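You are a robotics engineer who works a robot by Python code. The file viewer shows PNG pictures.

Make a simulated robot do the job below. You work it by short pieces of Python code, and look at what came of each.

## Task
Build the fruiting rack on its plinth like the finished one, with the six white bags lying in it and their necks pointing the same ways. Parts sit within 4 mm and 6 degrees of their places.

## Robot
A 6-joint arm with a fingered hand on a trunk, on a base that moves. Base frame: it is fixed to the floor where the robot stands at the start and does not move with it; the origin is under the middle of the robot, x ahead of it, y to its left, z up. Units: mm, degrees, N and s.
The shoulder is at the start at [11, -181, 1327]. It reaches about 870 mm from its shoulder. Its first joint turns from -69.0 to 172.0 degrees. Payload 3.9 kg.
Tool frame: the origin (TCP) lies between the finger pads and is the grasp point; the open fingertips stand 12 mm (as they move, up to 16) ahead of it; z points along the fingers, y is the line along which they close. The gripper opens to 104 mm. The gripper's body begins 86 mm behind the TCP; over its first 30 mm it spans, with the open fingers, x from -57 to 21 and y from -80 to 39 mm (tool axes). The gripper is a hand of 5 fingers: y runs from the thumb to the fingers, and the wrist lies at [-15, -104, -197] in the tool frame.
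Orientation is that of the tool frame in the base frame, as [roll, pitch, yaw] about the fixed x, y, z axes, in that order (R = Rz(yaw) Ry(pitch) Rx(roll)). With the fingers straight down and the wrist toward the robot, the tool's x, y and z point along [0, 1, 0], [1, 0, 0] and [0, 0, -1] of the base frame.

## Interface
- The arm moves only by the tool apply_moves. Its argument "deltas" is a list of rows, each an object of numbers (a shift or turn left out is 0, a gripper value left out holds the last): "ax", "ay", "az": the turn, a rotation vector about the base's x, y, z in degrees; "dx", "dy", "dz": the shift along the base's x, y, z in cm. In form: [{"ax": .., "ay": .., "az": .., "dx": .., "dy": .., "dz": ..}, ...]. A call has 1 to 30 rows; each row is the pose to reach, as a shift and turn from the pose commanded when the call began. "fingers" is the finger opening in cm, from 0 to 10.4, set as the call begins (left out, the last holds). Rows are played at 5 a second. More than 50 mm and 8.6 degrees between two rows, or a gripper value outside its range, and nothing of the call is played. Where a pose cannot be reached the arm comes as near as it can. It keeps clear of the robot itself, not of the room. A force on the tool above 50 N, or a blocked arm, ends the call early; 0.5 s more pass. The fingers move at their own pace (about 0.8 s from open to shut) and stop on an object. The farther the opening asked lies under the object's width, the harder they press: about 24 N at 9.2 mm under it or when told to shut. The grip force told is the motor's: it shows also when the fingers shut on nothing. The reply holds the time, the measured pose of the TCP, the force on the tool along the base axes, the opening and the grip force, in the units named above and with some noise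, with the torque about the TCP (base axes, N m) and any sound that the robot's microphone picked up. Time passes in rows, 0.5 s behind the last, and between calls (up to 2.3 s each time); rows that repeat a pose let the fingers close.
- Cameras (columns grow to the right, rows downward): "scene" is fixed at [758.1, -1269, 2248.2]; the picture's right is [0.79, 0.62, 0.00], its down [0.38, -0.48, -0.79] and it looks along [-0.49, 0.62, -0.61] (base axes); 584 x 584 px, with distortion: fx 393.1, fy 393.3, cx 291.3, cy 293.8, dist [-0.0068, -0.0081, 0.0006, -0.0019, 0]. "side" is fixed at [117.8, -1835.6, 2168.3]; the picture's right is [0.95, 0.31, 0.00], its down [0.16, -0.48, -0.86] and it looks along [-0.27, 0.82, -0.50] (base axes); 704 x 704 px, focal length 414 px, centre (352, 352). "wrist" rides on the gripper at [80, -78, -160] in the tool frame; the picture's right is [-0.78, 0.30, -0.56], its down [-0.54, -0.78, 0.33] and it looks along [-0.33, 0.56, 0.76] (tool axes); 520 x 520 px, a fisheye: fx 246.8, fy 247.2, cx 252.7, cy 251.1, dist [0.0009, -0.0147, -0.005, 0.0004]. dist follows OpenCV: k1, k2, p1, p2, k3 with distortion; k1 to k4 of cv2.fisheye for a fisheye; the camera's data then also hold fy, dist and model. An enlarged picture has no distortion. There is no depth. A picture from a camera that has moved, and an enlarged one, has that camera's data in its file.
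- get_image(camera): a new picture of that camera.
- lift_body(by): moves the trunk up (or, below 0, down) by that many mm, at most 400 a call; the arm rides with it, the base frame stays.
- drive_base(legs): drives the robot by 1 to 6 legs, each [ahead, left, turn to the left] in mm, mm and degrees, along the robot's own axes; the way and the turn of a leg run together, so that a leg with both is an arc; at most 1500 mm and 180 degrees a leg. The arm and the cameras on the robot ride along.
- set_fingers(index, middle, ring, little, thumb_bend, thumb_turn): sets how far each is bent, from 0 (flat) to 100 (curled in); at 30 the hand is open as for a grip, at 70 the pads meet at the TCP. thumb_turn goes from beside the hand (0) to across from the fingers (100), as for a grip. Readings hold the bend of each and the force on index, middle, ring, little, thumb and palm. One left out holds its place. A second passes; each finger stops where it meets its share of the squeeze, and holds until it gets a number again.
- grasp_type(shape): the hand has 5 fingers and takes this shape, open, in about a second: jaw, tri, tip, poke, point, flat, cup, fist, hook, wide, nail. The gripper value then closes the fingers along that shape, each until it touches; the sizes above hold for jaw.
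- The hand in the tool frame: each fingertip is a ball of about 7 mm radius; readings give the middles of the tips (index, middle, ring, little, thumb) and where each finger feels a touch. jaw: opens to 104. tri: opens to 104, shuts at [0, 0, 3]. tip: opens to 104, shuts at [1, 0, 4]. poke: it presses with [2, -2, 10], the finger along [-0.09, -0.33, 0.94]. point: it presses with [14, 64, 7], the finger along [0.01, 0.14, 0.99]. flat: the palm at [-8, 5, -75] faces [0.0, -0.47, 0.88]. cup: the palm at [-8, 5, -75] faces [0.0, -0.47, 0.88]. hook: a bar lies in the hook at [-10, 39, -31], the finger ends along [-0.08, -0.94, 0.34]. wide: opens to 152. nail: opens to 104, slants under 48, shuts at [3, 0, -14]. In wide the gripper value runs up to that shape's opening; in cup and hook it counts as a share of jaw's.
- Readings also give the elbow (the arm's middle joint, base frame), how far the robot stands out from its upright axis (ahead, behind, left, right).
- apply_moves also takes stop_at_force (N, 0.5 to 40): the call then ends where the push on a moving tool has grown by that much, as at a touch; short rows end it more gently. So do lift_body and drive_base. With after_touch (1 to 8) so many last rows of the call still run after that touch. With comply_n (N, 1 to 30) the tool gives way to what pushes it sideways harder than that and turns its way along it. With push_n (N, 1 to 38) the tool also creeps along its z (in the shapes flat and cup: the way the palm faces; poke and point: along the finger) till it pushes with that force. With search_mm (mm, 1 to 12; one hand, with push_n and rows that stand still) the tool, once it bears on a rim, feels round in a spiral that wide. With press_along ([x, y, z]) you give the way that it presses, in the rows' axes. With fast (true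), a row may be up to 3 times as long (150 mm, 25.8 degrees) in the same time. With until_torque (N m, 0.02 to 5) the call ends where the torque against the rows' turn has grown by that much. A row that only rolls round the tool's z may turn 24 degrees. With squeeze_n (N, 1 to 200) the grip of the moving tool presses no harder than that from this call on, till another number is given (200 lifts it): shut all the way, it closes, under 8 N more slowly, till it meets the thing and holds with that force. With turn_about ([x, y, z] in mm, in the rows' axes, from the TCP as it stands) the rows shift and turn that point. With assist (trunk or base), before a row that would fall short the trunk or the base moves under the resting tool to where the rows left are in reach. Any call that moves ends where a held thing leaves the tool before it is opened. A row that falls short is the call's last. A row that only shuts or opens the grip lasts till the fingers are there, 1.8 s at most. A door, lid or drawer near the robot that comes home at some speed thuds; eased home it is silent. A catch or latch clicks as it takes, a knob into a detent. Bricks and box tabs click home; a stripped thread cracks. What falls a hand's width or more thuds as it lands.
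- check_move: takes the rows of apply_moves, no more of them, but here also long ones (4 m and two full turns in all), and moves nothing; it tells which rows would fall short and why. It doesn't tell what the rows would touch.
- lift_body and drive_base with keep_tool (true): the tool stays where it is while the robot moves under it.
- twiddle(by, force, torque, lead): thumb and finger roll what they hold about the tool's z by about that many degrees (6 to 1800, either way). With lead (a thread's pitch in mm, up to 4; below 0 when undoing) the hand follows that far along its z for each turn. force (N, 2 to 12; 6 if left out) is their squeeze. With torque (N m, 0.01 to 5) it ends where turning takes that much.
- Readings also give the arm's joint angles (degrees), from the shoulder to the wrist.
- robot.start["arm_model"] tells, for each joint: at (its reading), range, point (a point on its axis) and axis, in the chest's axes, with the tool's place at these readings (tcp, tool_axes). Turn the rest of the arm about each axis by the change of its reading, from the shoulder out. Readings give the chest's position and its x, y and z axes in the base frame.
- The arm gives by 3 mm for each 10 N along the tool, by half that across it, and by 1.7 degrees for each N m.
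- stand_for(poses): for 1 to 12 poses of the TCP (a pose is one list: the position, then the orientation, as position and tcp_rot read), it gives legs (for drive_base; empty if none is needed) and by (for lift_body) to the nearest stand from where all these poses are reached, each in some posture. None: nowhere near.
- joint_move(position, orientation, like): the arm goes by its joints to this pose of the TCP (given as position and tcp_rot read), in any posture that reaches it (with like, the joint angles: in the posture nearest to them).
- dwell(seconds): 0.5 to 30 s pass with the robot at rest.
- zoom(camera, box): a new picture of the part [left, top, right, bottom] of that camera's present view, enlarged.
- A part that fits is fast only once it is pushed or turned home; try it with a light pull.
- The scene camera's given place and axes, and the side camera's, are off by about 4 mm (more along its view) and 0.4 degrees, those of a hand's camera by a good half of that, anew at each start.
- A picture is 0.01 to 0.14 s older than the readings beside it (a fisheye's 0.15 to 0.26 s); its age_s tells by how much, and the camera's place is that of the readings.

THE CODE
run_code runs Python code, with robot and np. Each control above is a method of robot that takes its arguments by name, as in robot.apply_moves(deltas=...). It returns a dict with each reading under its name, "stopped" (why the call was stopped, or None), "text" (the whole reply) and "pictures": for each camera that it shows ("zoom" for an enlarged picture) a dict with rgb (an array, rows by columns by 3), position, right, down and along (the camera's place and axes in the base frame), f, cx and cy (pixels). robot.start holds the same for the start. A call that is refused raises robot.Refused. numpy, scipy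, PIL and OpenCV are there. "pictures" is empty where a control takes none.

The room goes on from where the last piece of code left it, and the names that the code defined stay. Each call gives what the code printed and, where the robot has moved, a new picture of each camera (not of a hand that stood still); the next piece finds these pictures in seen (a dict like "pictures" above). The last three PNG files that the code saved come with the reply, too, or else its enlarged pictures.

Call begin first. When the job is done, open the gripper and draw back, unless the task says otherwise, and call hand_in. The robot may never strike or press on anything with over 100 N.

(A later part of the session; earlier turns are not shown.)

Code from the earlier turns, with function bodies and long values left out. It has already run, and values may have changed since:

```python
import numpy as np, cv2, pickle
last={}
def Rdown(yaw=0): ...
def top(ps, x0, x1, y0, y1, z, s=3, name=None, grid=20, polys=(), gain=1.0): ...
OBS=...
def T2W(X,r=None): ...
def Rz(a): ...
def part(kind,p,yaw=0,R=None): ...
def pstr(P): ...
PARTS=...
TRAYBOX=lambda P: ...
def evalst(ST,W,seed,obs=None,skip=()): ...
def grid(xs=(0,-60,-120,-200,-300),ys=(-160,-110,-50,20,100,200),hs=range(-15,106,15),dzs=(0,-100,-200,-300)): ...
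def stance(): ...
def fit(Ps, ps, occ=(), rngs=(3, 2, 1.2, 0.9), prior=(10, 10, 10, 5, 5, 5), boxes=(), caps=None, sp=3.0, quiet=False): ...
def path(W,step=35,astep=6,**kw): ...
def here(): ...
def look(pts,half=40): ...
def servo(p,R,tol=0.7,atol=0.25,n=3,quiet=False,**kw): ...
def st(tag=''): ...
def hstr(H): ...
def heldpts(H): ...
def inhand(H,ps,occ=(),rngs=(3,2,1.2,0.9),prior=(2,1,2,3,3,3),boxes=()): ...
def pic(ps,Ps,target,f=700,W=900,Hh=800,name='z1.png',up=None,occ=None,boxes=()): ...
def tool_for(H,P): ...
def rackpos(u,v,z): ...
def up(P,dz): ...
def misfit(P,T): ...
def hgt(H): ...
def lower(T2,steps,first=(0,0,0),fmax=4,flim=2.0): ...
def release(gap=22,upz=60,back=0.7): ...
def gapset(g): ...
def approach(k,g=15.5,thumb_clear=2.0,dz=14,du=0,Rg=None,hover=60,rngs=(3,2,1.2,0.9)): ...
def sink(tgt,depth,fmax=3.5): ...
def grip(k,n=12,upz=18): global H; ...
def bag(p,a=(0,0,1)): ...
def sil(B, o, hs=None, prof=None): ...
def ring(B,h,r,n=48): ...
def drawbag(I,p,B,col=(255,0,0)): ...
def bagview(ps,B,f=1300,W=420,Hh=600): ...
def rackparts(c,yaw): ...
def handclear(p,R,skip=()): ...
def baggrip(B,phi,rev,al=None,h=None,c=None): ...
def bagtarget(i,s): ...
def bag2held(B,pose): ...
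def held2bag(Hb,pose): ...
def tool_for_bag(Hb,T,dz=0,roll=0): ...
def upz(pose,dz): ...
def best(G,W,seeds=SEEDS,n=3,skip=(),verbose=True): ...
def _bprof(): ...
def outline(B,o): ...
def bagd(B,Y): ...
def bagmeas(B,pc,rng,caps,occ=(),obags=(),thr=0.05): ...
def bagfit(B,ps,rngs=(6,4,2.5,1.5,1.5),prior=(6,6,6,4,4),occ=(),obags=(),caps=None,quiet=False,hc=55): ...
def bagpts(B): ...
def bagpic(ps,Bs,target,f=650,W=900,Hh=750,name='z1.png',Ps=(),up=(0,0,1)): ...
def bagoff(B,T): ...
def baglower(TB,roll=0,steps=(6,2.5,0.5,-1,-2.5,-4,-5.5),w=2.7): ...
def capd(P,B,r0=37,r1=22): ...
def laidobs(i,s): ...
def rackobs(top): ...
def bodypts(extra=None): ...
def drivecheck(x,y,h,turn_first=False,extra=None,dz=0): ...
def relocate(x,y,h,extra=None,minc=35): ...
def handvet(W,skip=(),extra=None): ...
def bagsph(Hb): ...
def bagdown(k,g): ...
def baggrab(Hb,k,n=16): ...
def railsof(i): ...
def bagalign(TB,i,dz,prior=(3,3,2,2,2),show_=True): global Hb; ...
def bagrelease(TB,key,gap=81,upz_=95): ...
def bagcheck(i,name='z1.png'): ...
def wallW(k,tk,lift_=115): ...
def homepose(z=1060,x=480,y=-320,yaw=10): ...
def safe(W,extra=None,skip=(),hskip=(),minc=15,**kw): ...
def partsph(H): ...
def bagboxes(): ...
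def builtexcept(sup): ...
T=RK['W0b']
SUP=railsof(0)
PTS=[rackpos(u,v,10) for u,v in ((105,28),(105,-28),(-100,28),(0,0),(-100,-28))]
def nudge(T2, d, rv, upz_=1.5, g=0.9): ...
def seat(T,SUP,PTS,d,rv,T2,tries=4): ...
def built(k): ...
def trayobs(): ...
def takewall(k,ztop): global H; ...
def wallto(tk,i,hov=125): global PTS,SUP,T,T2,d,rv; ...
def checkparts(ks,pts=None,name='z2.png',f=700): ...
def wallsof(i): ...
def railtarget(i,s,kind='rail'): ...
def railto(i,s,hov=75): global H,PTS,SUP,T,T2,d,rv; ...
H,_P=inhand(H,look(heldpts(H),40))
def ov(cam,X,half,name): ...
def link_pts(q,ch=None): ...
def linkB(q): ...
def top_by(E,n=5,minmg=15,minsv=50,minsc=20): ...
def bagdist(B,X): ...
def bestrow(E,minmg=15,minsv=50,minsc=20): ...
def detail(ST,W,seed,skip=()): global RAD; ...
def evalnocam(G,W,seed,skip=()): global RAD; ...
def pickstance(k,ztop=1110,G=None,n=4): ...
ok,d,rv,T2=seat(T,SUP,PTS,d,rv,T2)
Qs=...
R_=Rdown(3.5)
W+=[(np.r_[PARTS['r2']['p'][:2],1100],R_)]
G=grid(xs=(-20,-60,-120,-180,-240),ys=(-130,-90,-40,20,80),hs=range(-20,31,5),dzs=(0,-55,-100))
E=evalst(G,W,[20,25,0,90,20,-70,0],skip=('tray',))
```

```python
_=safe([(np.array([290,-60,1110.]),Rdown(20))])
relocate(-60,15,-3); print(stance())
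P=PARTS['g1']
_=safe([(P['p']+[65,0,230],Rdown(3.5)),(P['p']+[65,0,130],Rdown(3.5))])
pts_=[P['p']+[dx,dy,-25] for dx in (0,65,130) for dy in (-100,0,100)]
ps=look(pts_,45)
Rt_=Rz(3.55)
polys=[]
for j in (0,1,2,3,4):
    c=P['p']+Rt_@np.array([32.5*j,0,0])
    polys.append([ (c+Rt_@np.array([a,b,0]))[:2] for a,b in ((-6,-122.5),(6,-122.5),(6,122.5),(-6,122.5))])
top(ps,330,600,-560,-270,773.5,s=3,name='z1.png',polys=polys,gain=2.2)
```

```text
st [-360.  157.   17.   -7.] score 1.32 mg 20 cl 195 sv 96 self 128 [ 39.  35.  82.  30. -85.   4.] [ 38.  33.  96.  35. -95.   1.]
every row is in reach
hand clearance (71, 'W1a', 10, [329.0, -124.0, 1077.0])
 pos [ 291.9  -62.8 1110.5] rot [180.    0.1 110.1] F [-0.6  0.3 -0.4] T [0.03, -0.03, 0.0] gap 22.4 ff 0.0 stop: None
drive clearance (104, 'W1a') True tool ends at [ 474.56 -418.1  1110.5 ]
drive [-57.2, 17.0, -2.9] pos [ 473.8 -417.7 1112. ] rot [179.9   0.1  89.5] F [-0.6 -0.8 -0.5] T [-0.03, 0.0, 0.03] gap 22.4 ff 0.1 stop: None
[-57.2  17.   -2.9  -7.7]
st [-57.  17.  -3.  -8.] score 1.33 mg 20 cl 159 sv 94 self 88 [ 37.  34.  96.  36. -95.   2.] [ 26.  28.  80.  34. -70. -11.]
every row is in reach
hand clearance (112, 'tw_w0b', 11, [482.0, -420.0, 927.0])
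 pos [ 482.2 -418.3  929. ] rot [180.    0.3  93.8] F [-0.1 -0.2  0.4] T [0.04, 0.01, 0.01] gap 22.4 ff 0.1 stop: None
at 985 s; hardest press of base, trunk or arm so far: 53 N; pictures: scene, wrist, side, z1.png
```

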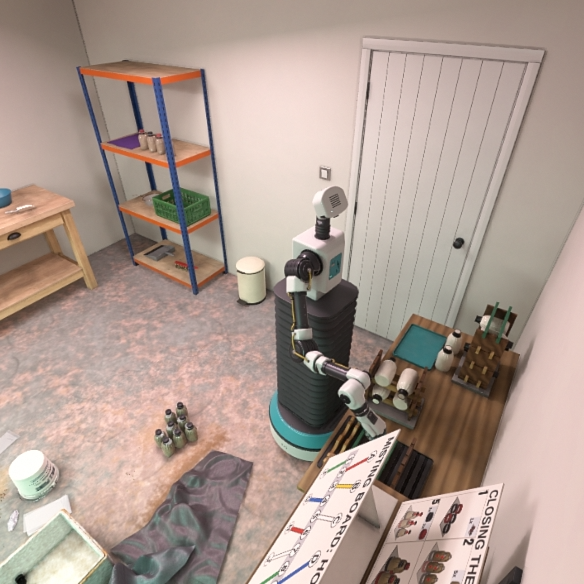

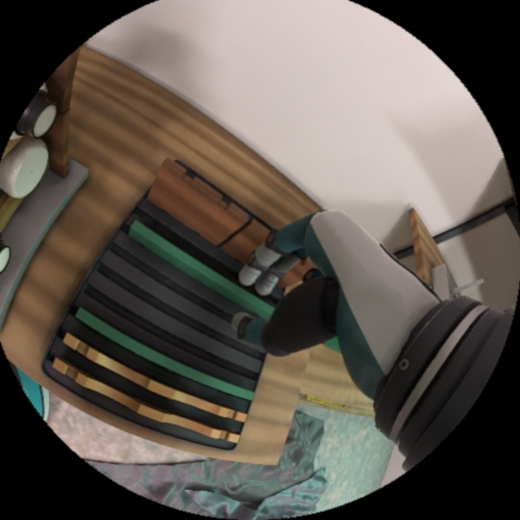

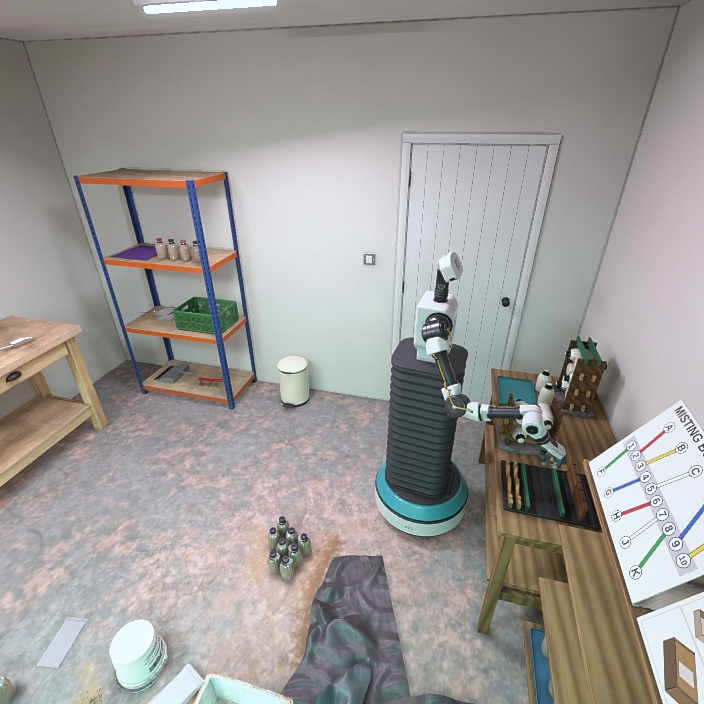

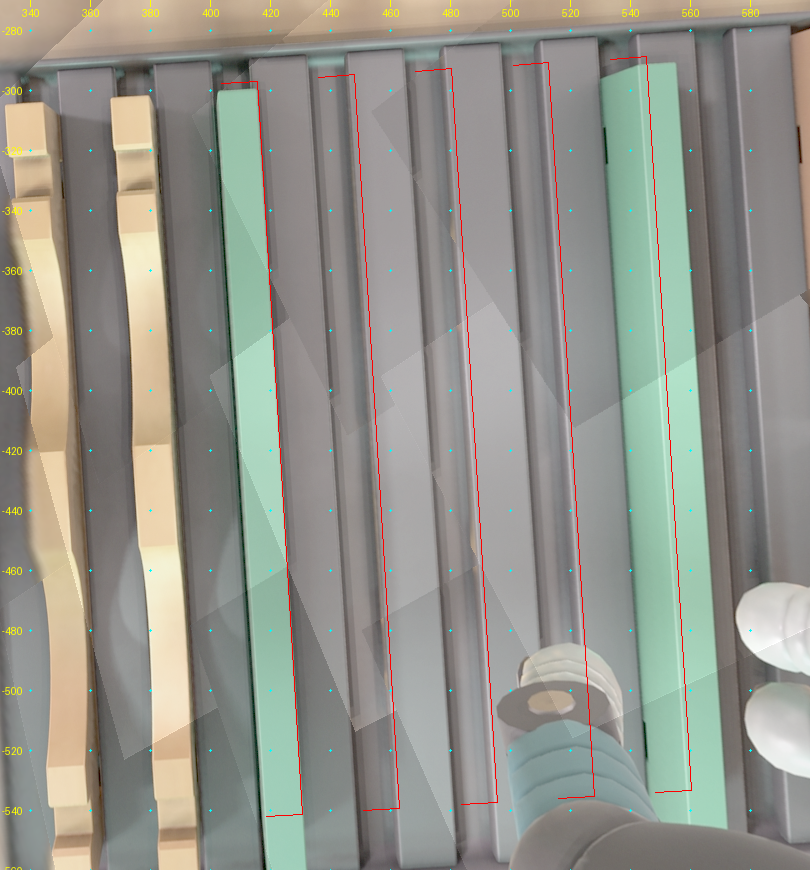

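```python
P=PARTS['g1']
_=safe([(P['p']+[0,0,90],Rdown(3.5))])
tgt,Rg=approach('g1')
G1=dict(PARTS['g1'])
assert sink(tgt,5.5)
okg=grip('g1',13); print(okg, hstr(H))
```

```text
st [-57.  17.  -3.  -8.] score 2.22 mg 44 cl 132 sv 111 self 87 [ 26.  28.  81.  34. -71. -11.] [ 10.  34.  91.  38. -64.  -6.]
every row is in reach
hand clearance (79, 'tray', 0, [417.0, -420.0, 887.0])
 pos [ 417.7 -419.5  885. ] rot [179.6   0.   93.2] F [-0.6 -0.4  0.2] T [-0.01, -0.01, -0.01] gap 22.4 ff 0.0 stop: None
 pos [ 417.5 -419.5  824.4] rot [180.   -0.2  93.4] F [-0.7  0.  -0.7] T [0.02, 0.04, -0.01] gap 22.4 ff 0.0 stop: None
real gap 16.4 [[8.5, 14.9, 4.4], [-8.9, 14.6, 4.3], [-0.4, -15.8, 3.2]]
fit n 109 inl 1.00 med 0.07 x [-0.95 -0.78 -0.75  0.07  0.07  0.1 ] sd [0.25 0.18 0.46 0.28 0.25 0.1 ] 
    tie p=[ 418.11 -420.54  795.96] yaw 93.65 pitch -0.25 roll -0.04
servo 3 at [ 419.18 -419.5   810.78] err [-0.27 -0.99 -0.82] [ 0.06 -0.11  0.01] F [-0.8, -0.6, 0.8]
sink [-0.08 -0.18  4.91] F [-0.54 -0.02  0.54] [0.0, 0.0, 0.0, 0.0, 0.0, 0.1] 
sink [-0.03 -0.35 -1.25] F [ 0.08 -0.1  -0.1 ] [0.1, 0.0, 0.0, 0.0, 0.0, 0.0] 
sink [ 1.3   0.26 -7.27] F [ 0.45 -0.21  0.19] [0.0, 0.0, 0.1, 0.0, 0.0, 0.0] 
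shut p [ 420.1  -420.31  788.6 ] F [ 0.2  -0.16  0.03] T [-0.03, 0.03, 0.05] ff [6.0, 6.0, 0.0, 0.1, 12.2, 0.0] gap 8.8 tips [[9.8, 10.5, 3.8], [-8.9, 9.9, 2.9], [-1.1, -12.5, 1.2]] 
touch ['touch: [[9.5, 5.0, 3.8], [-9.4, 4.4, 3.1], -, -, [0.0, -6.5, 3.3]]']
 p [ 419.02 -420.16  793.01] F [ 0.04  0.14 -0.36] T [0.02, 0.0, -0.02] ff [6.1, 5.9, 0.0, 0.0, 12.0, 0.1] gap 8.6 tips [[9.8, 10.5, 3.8], [-8.9, 9.9, 2.9], [-1.1, -12.5, 1.2]] 
 p [ 419.43 -420.96  807.67] F [-0.04 -0.03 -0.66] T [0.02, -0.03, -0.01] ff [6.1, 5.8, 0.0, 0.0, 12.0, 0.0] gap 8.6 tips [[9.8, 10.5, 3.8], [-8.9, 9.9, 2.9], [-1.1, -12.5, 1.2]] 
True held p=[-0.17 -0.3  -7.26] rot(u,v,w)=[-0.18 -0.23 -0.01]
at 1003 s; hardest press of base, trunk or arm so far: 53 N; pictures: scene, wrist, side, z1.png
```

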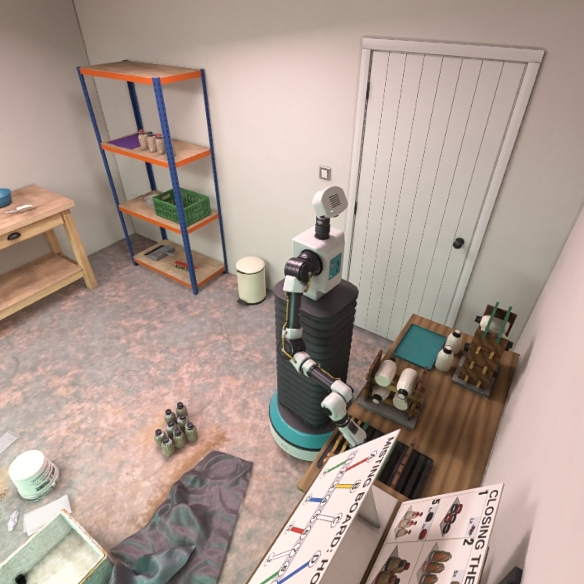

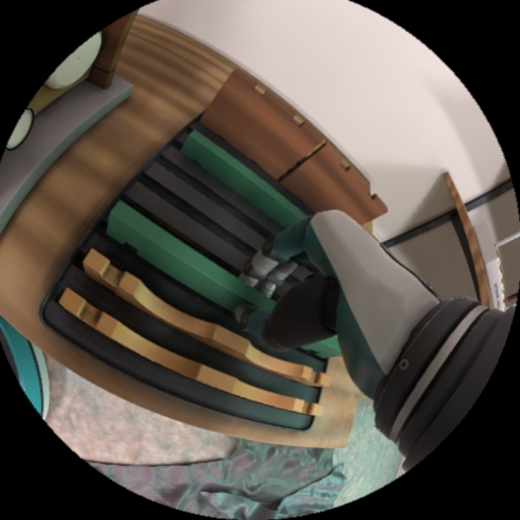

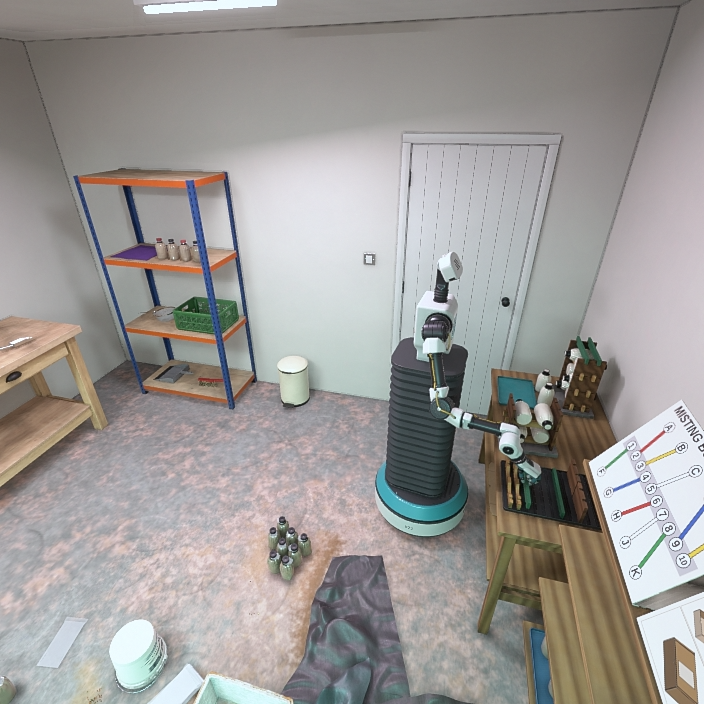

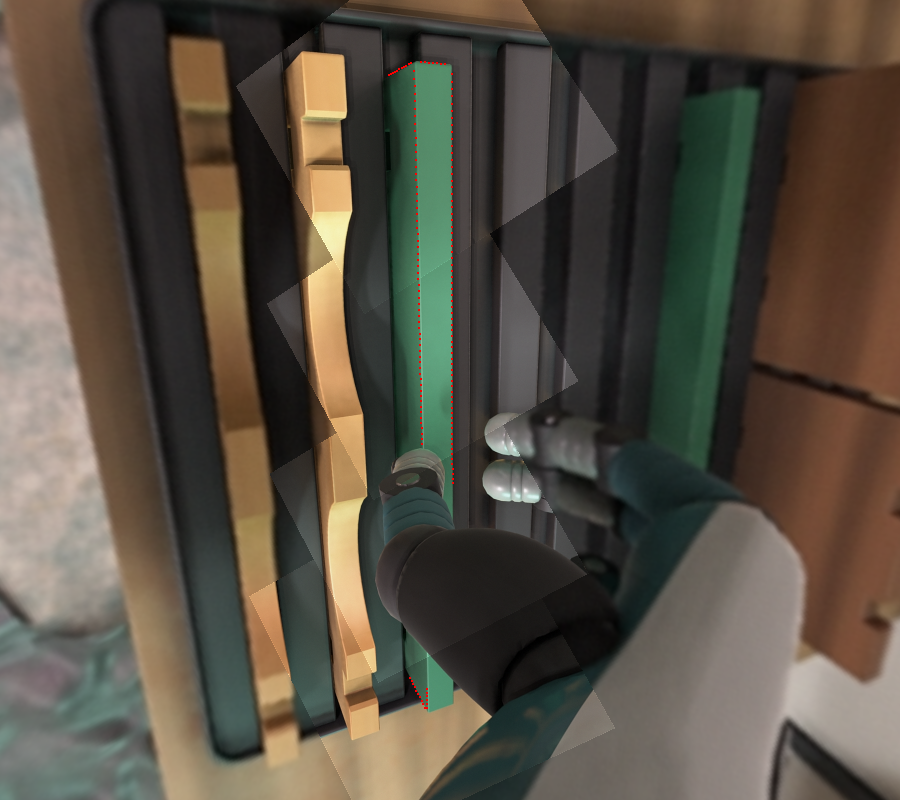

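```python
ex=Rz(3.55)@np.array([1,0,0.])
TG=part('tie',G1['p']+64.9*ex,93.55)
pl=tool_for(H,TG)
_=path([upz(here(),8),upz(pl,26)],step=12)
H,Pw=inhand(H,look(heldpts(H),40))
pl=tool_for(H,TG)
servo(*upz(pl,17),n=3)
ps=look(heldpts(H)+[TG['p']+[-10,110,-25],TG['p']+[0,40,-25],PARTS['g2']['p']+[-7,110,0],PARTS['r2']['p']+[-7,110,0]],40)
H,Pw=inhand(H,ps)
print('misfit',misfit(Pw,TG))
Q2=fit([PARTS['g2']],ps,occ=[Pw],boxes=[TRAYBOX],prior=(5,5,0.7,0.3,0.3,1))
Q3=fit([PARTS['r2']],ps,occ=[Pw,PARTS['r1']],boxes=[TRAYBOX],prior=(5,5,0.7,0.3,0.3,1))
im=pic(ps,[Pw,TG],T2W([60,0,25]),f=1100,occ=[])
```

```text
pos [ 484.2 -416.9  814.4] rot [-179.8    0.1   93.7] F [ 1.1 -0.5 -0.9] T [0.03, -0.01, 0.01] gap 7.8 ff 13.3 stop: None
fit n 223 inl 0.98 med 0.03 x [ 0.63  0.97 -1.54 -1.07 -0.3  -2.44] sd [0.3  0.25 0.43 0.19 0.28 0.12] 
    tie p=[ 483.42 -416.2   820.56] yaw 91.14 pitch -0.56 roll -1.10
    held p=[ 0.46 -1.26 -5.73] rot(u,v,w)=[-1.25 -0.54 -2.45]
servo 3 at [ 485.02 -416.26  806.47] err [-0.95 -0.66  0.74] [ 0.    0.1  -0.04] F [-0.5, -0.4, -0.8]
fit n 220 inl 1.00 med 0.02 x [-0.57 -0.06  0.17  0.05  0.07  0.26] sd [0.3  0.23 0.43 0.19 0.27 0.11] 
    tie p=[ 483.7  -416.5   812.28] yaw 93.84 pitch 0.09 roll -0.04
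    held p=[-0.11 -1.24 -5.89] rot(u,v,w)=[-1.2  -0.47 -2.2 ]
misfit (array([-0.03, -0.81, 16.32]), array([-0.04,  0.09,  0.29]))
fit n 44 inl 1.00 med 0.02 x [-0.67  0.53  0.02 -0.03  0.03  0.05] sd [0.28 0.81 0.68 0.29 0.28 0.41] 
    tie p=[ 546.46 -411.91  796.18] yaw 93.56 pitch 0.01 roll -0.09
fit n 101 inl 0.91 med 0.07 x [ 0.21  0.11 -0.54 -0.04  0.05  0.  ] sd [0.1  0.12 0.47 0.26 0.26 0.09] 
    rail p=[ 384.79 -421.56  796.31] yaw 93.49 pitch -0.15 roll -0.10
at 1009 s; hardest press of base, trunk or arm so far: 53 N; pictures: scene, wrist, side, z1.png
```

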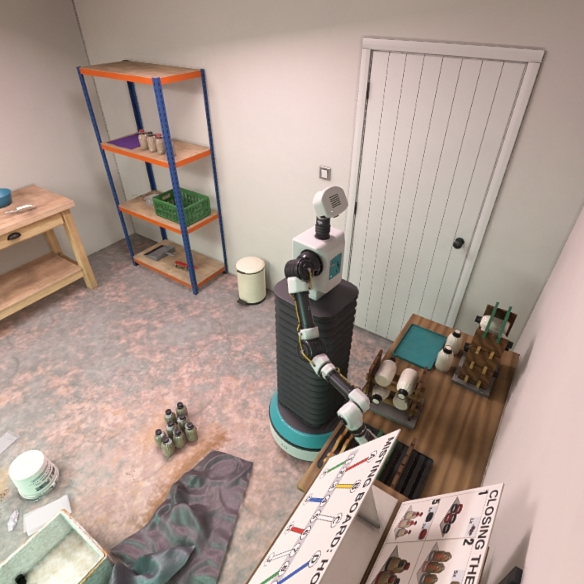

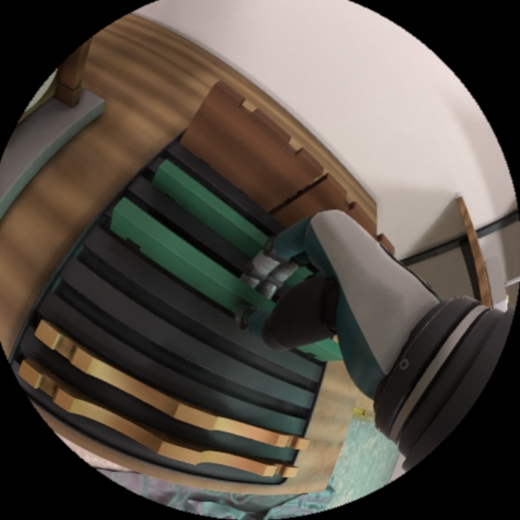

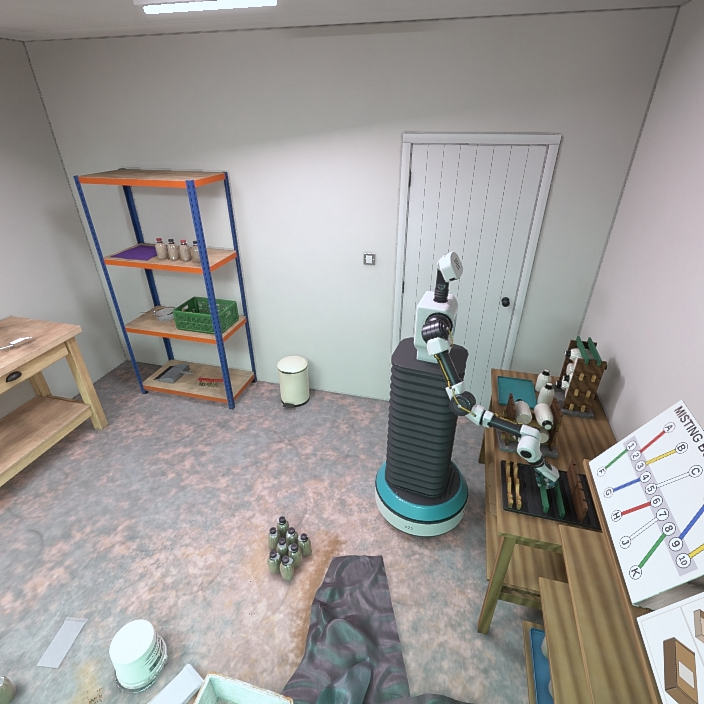

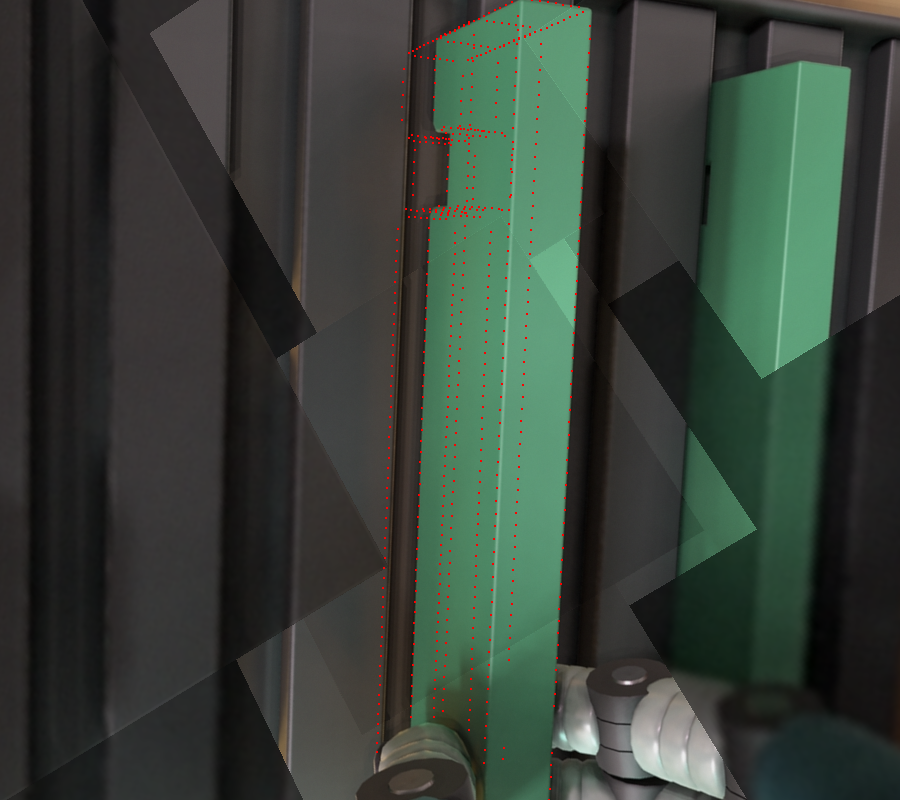

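```python
c=Q3[0]['p']*0.4+Q2[0]['p']*0.6
TG=part('tie',np.array([c[0],c[1],796.2]),93.52)
pl=tool_for(H,TG)
servo(*upz(pl,14),n=3,tol=0.5)
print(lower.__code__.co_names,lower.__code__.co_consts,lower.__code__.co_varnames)
r=lower(TG,(11,9,7,4,1.5,0,-1.5))
print(r); st()
```

```text
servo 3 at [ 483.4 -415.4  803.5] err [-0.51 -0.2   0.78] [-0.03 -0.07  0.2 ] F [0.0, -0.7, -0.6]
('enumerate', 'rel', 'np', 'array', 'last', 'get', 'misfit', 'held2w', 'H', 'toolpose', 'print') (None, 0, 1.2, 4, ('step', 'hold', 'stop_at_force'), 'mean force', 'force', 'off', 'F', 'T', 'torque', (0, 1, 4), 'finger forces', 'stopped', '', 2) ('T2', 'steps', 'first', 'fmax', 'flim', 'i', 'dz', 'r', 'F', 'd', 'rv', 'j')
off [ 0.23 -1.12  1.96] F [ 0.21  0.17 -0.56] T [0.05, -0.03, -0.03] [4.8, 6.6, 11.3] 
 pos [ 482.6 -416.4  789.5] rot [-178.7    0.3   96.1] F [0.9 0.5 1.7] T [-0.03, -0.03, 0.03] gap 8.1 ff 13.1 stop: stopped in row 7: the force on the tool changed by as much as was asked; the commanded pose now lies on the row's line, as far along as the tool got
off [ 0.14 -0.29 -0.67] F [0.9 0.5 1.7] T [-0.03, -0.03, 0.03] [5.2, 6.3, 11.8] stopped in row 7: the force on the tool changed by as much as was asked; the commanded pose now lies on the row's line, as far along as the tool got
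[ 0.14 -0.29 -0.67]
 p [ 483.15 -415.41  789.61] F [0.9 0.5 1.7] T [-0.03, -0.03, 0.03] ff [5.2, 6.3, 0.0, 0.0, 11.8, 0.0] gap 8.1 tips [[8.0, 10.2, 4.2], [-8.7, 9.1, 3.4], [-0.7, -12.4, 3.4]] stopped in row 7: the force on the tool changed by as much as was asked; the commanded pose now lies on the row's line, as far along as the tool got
at 1016 s; hardest press of base, trunk or arm so far: 53 N; pictures: scene, wrist, side
```

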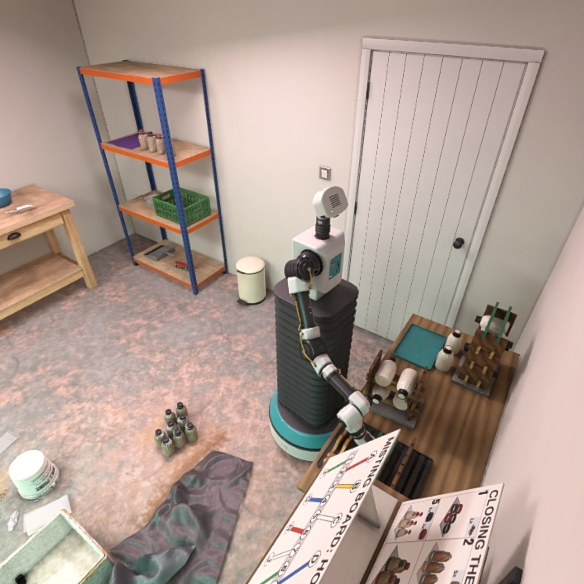

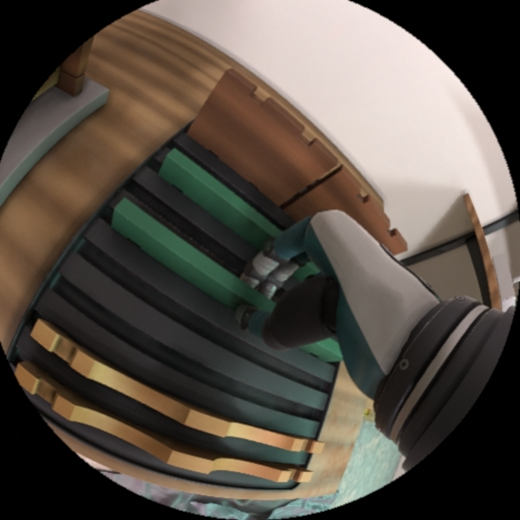

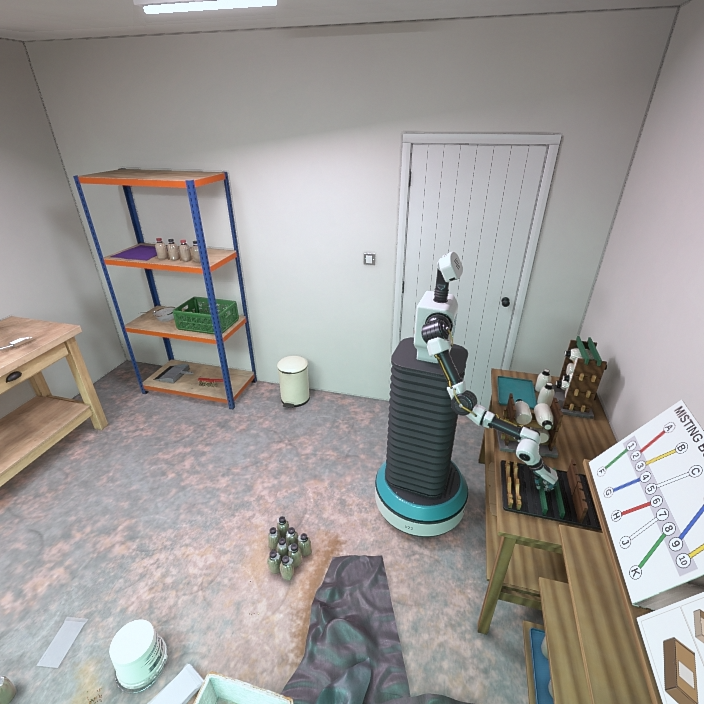

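```python
release(19,60)
PARTS['g1']=TG
Q=fit([TG],look([TG['p']+[-7,110,0],TG['p']+[0,30,0],TG['p']+[7,-110,0]],40),occ=[PARTS['g2']],boxes=[TRAYBOX],prior=(5,5,2,1,1,1))
PARTS['g1']=Q[0]
P=PARTS['r2']
_=safe([(P['p']+[0,0,70],Rdown(3.5))])
tgt,Rg=approach('r2')
```

```text
open p [ 483.33 -415.28  788.79] F [0.13 0.03 0.16] T [-0.01, -0.01, 0.01] ff [0.0, 0.0, 0.0, 0.0, 0.0, 0.0] gap 17.3 tips [[9.3, 15.9, 3.7], [-8.5, 16.1, 4.1], [-0.5, -16.9, 2.8]] 
fit n 98 inl 1.00 med 0.02 x [ 0.3   0.07 -1.15  0.25  0.34 -0.13] sd [0.46 0.3  0.82 0.85 0.6  0.22] 
    tie p=[ 481.7  -415.47  795.05] yaw 93.39 pitch 0.34 roll 0.25
st [-57.  17.  -3.  -8.] score 1.88 mg 47 cl 127 sv 94 self 70 [ 26.  24.  67.  33. -61. -21.] [  2.  37.  95.  40. -59.  -4.]
every row is in reach
hand clearance (40, 'tray', 7, [482.0, -416.0, 849.0])
 pos [ 385.5 -418.7  869.9] rot [179.8   0.2  93.5] F [ 0.5  0.2 -0.6] T [0.02, 0.01, 0.01] gap 17.3 ff 0.0 stop: None
 pos [ 385.5 -423.4  821.9] rot [179.9   0.   93.5] F [0.2 0.7 0. ] T [0.0, 0.03, 0.0] gap 17.3 ff 0.1 stop: None
real gap 16.1 [[9.0, 14.5, 3.6], [-8.8, 15.5, 3.6], [0.1, -15.6, 2.2]]
fit n 122 inl 0.94 med 0.06 x [-0.9  -0.69 -0.74  0.07  0.07  0.1 ] sd [0.08 0.12 0.31 0.25 0.18 0.07] 
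    rail p=[ 385.66 -422.61  796.1 ] yaw 93.59 pitch -0.13 roll 0.01
servo 3 at [ 386.32 -422.95  810.16] err [-0.06  0.38 -0.05] [-0.16  0.12  0.09] F [0.0, -0.4, -0.7]
at 1030 s; hardest press of base, trunk or arm so far: 53 N; pictures: scene, wrist, side, z1.png
```

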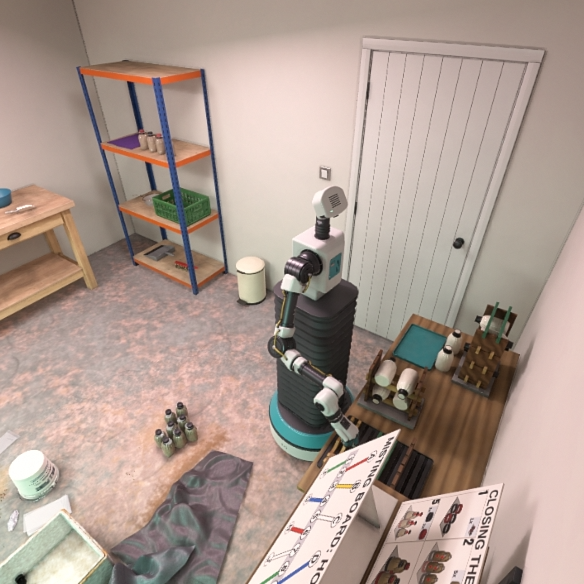

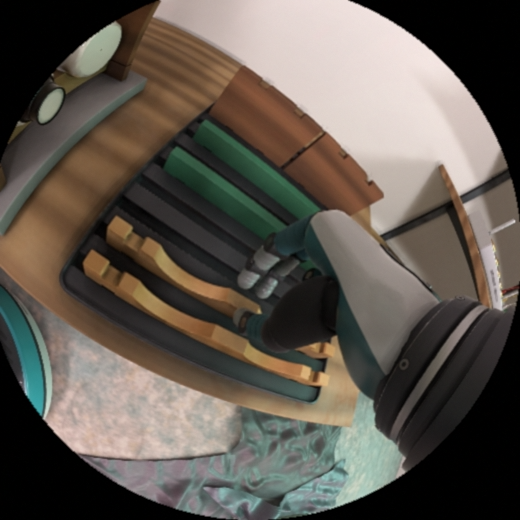

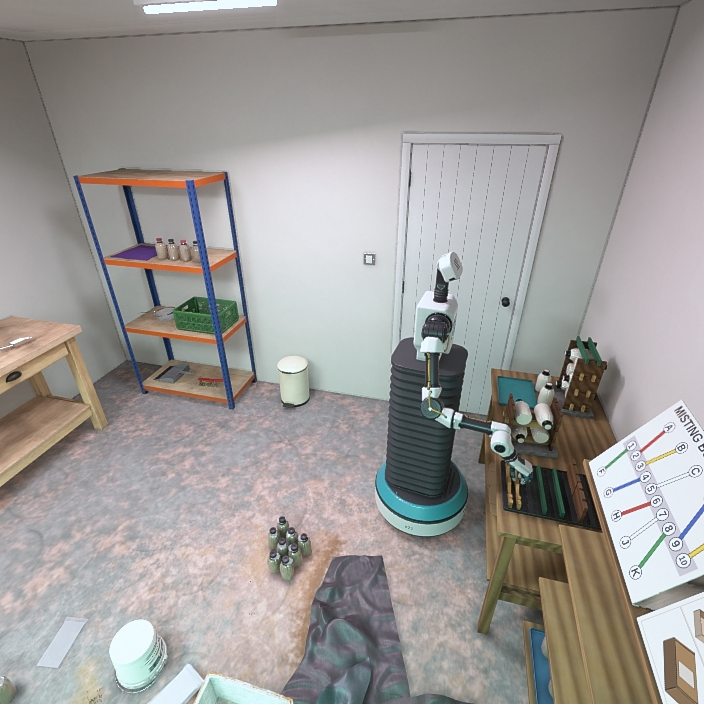

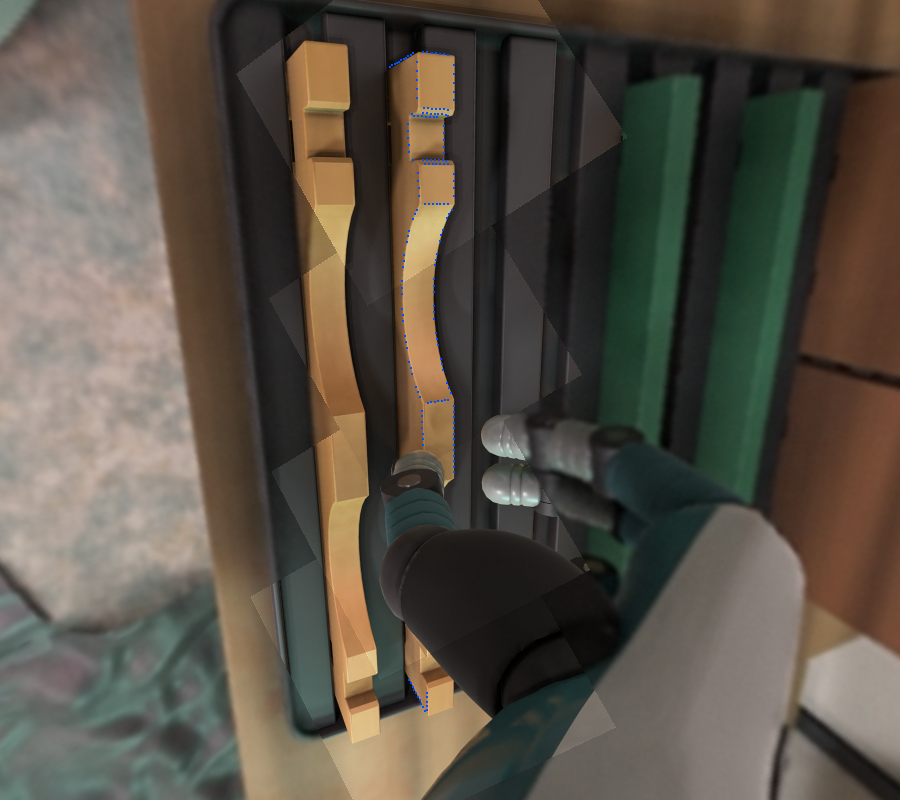

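```python
assert sink(tgt,5.5)
assert grip('r2',13)
_=path([upz(here(),30)],step=8,stop_at_force=4)
_=safe([(np.array([400,-415,1090.]),here()[1])],extra=partsph(H),step=25)
H,Pw=inhand(H,look(heldpts(H),40))
for s in (-1,1):
    Tt=railtarget(2,s); pl=tool_for(H,Tt); print(s,pl[0],pl[1].as_euler('xyz',degrees=True))
    E=evalst(grid(xs=(-60,-120,-180,-240),ys=(-140,-80,-20,40,100),hs=range(10,61,5),dzs=(0,55)),[upz(pl,90),pl],[18,46,0,109,81,-93,-44]); top_by(E,5,minmg=15,minsv=50,minsc=35)
```

```text
sink [-0.08  0.68  4.67] F [ 0.2  -0.08  0.1 ] [0.0, 0.0, 0.0, 0.0, 0.0, 0.1] 
sink [-0.75  0.67 -1.77] F [0.34 0.03 0.  ] [0.0, 0.0, 0.1, 0.0, 0.1, 0.0] 
sink [-1.01 -0.55 -4.15] F [-0.01 -0.04  0.14] [0.0, 0.0, 0.1, 0.1, 0.1, 0.1] 
shut p [ 385.24 -423.11  791.85] F [ 0.09 -0.12  0.01] T [0.01, -0.01, 0.03] ff [6.0, 5.8, 0.0, 0.0, 11.6, 0.1] gap 6.6 tips [[9.5, 10.9, 4.5], [-9.3, 10.2, 3.5], [-0.1, -11.1, 3.1]] 
touch ['touch: [[9.0, 6.0, 4.3], [-9.8, 5.9, 3.2], -, -, [-0.1, -5.8, 2.9]]']
 p [ 387.26 -423.12  794.94] F [-0.91  0.06 -0.57] T [0.0, 0.04, -0.02] ff [5.6, 5.5, 0.1, 0.0, 12.0, 0.0] gap 6.3 tips [[9.5, 10.9, 4.5], [-8.5, 10.5, 3.5], [-0.1, -11.1, 3.1]] 
 p [ 386.24 -422.1   808.69] F [ 0.04  0.41 -0.29] T [-0.01, 0.02, -0.01] ff [6.2, 5.7, 0.0, 0.0, 11.9, 0.0] gap 6.3 tips [[9.5, 10.9, 4.5], [-8.5, 10.5, 3.5], [-0.1, -11.1, 3.1]] 
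 pos [ 386.7 -424.   839.3] rot [179.9  -0.1  93.5] F [ 0.4 -0.1 -0.1] T [0.01, 0.04, 0.01] gap 6.4 ff 12.8 stop: None
st [-57.  17.  -3.  -7.] score 1.05 mg 31 cl 132 sv 52 self 103 [  4.  34.  90.  39. -56.  -8.] [ 16.  56. 113.  55. -81.  14.]
every row is in reach
hand clearance (8, 'tray', 'held', [387.0, -424.0, 839.0])
Traceback (most recent call last):
  File "code155", line 4, in <module>
    _=safe([(np.array([400,-415,1090.]),here()[1])],extra=partsph(H),step=25)
RuntimeError: not safe
at 1043 s; hardest press of base, trunk or arm so far: 53 N; pictures: scene, wrist, side
```

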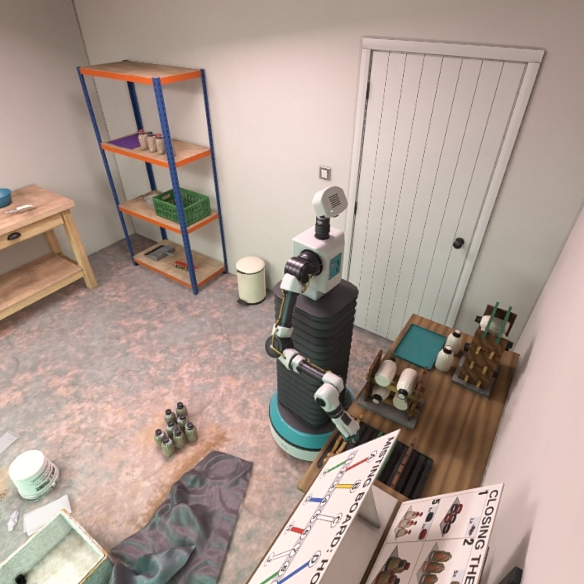

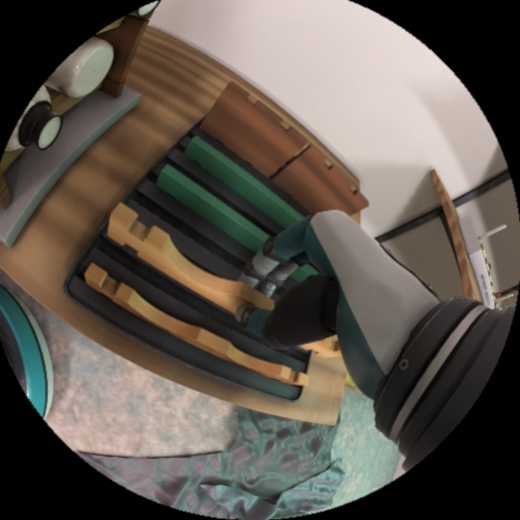

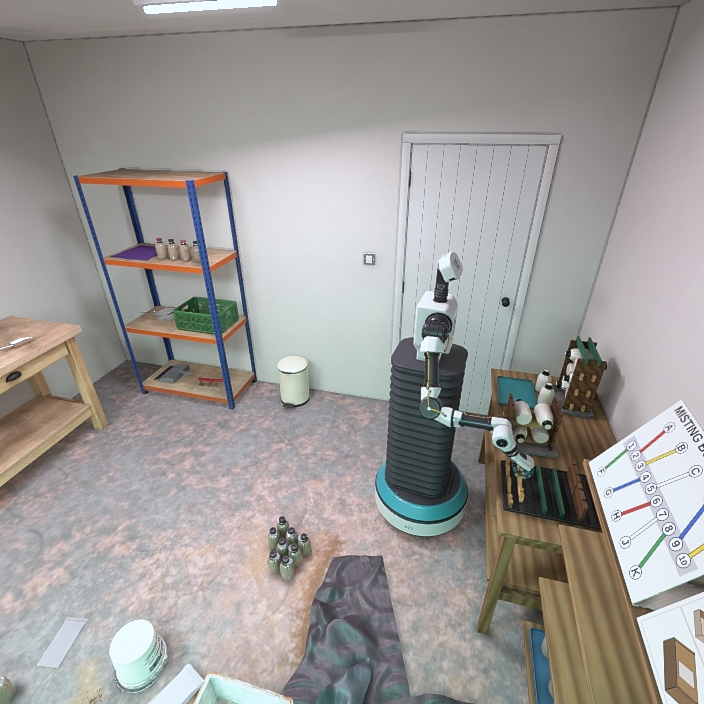

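```python
_=safe([upz(here(),40),(np.array([410,-415,1095.]),here()[1])],extra=partsph(H),step=25,minc=5)
H,Pw=inhand(H,look(heldpts(H),40))
for s in (-1,1):
    Tt=railtarget(2,s); pl=tool_for(H,Tt); print(s,pl[0],pl[1].as_euler('xyz',degrees=True))
    E=evalst(grid(xs=(-60,-120,-180,-240),ys=(-140,-80,-20,40,100),hs=range(10,61,5),dzs=(0,55)),[upz(pl,90),pl],[18,46,0,109,81,-93,-44]); top_by(E,5,minmg=15,minsv=50,minsc=35)
print(last['trunk travel left (down, up)'])
```

```text
st [-57.  17.  -3.  -7.] score 1.20 mg 30 cl 132 sv 60 self 103 [  4.  34.  90.  39. -56.  -8.] [ 20.  52. 111.  53. -85.  11.]
every row is in reach
hand clearance (8, 'tray', 'held', [387.0, -424.0, 839.0])
 pos [ 410.6 -415.2 1093.8] rot [179.9  -0.1  93.5] F [ 0.1  0.3 -0.7] T [0.01, -0.01, -0.01] gap 6.4 ff 12.6 stop: None
fit n 226 inl 0.81 med 0.14 x [-0.76  0.59  0.91  1.63  0.22 -0.14] sd [0.08 0.16 0.25 0.24 0.15 0.06] 
    rail p=[ 411.05 -415.54 1099.06] yaw 93.43 pitch 0.12 roll 1.63
    held p=[-0.26  0.01 -5.06] rot(u,v,w)=[ 1.79  0.2  -0.05]
-1 [ 431.83 -139.6  1008.65] [ 178.21   -0.2  -172.13]
   [-120.  -80.   35.   55.] mg 35 cl 138 sv 55 self 152 [  7.  52. 100.  85. -80. -54.]
   [-180.  -80.   40.   55.] mg 33 cl 138 sv 56 self 160 [ 12.  55.  86.  88. -80. -61.]
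   [-60. -20.  25.  55.] mg 30 cl 138 sv 58 self 143 [  5.  48. 108.  83. -85. -56.]
   [-120.  -20.   30.   55.] mg 29 cl 138 sv 61 self 151 [ 10.  51.  95.  86. -85. -61.]
   [-60. -20.  25.   0.] mg 28 cl 138 sv 50 self 160 [  7.  55. 112.  90. -85. -50.]
1 [ 424.52  -84.08 1008.65] [ 178.21   -0.2  -172.13]
   [-120.   40.   30.   55.] mg 32 cl 135 sv 55 self 156 [  8.  53.  97.  88. -83. -61.]
   [-180.  -20.   40.   55.] mg 37 cl 135 sv 50 self 162 [  9.  57.  88.  90. -78. -60.]
   [-240.  -20.   45.   55.] mg 30 cl 135 sv 50 self 165 [ 17.  57.  71.  90. -82. -69.]
   [-60.  40.  25.  55.] mg 28 cl 135 sv 51 self 148 [  3.  50. 109.  85. -83. -55.]
   [-180.   40.   35.   55.] mg 28 cl 135 sv 57 self 161 [ 14.  54.  83.  89. -85. -67.]
[-422.0, 35.0]
at 1046 s; hardest press of base, trunk or arm so far: 53 N; pictures: scene, wrist, side, 2613_zoom.png, 2614_zoom.png, 2615_zoom.png
```

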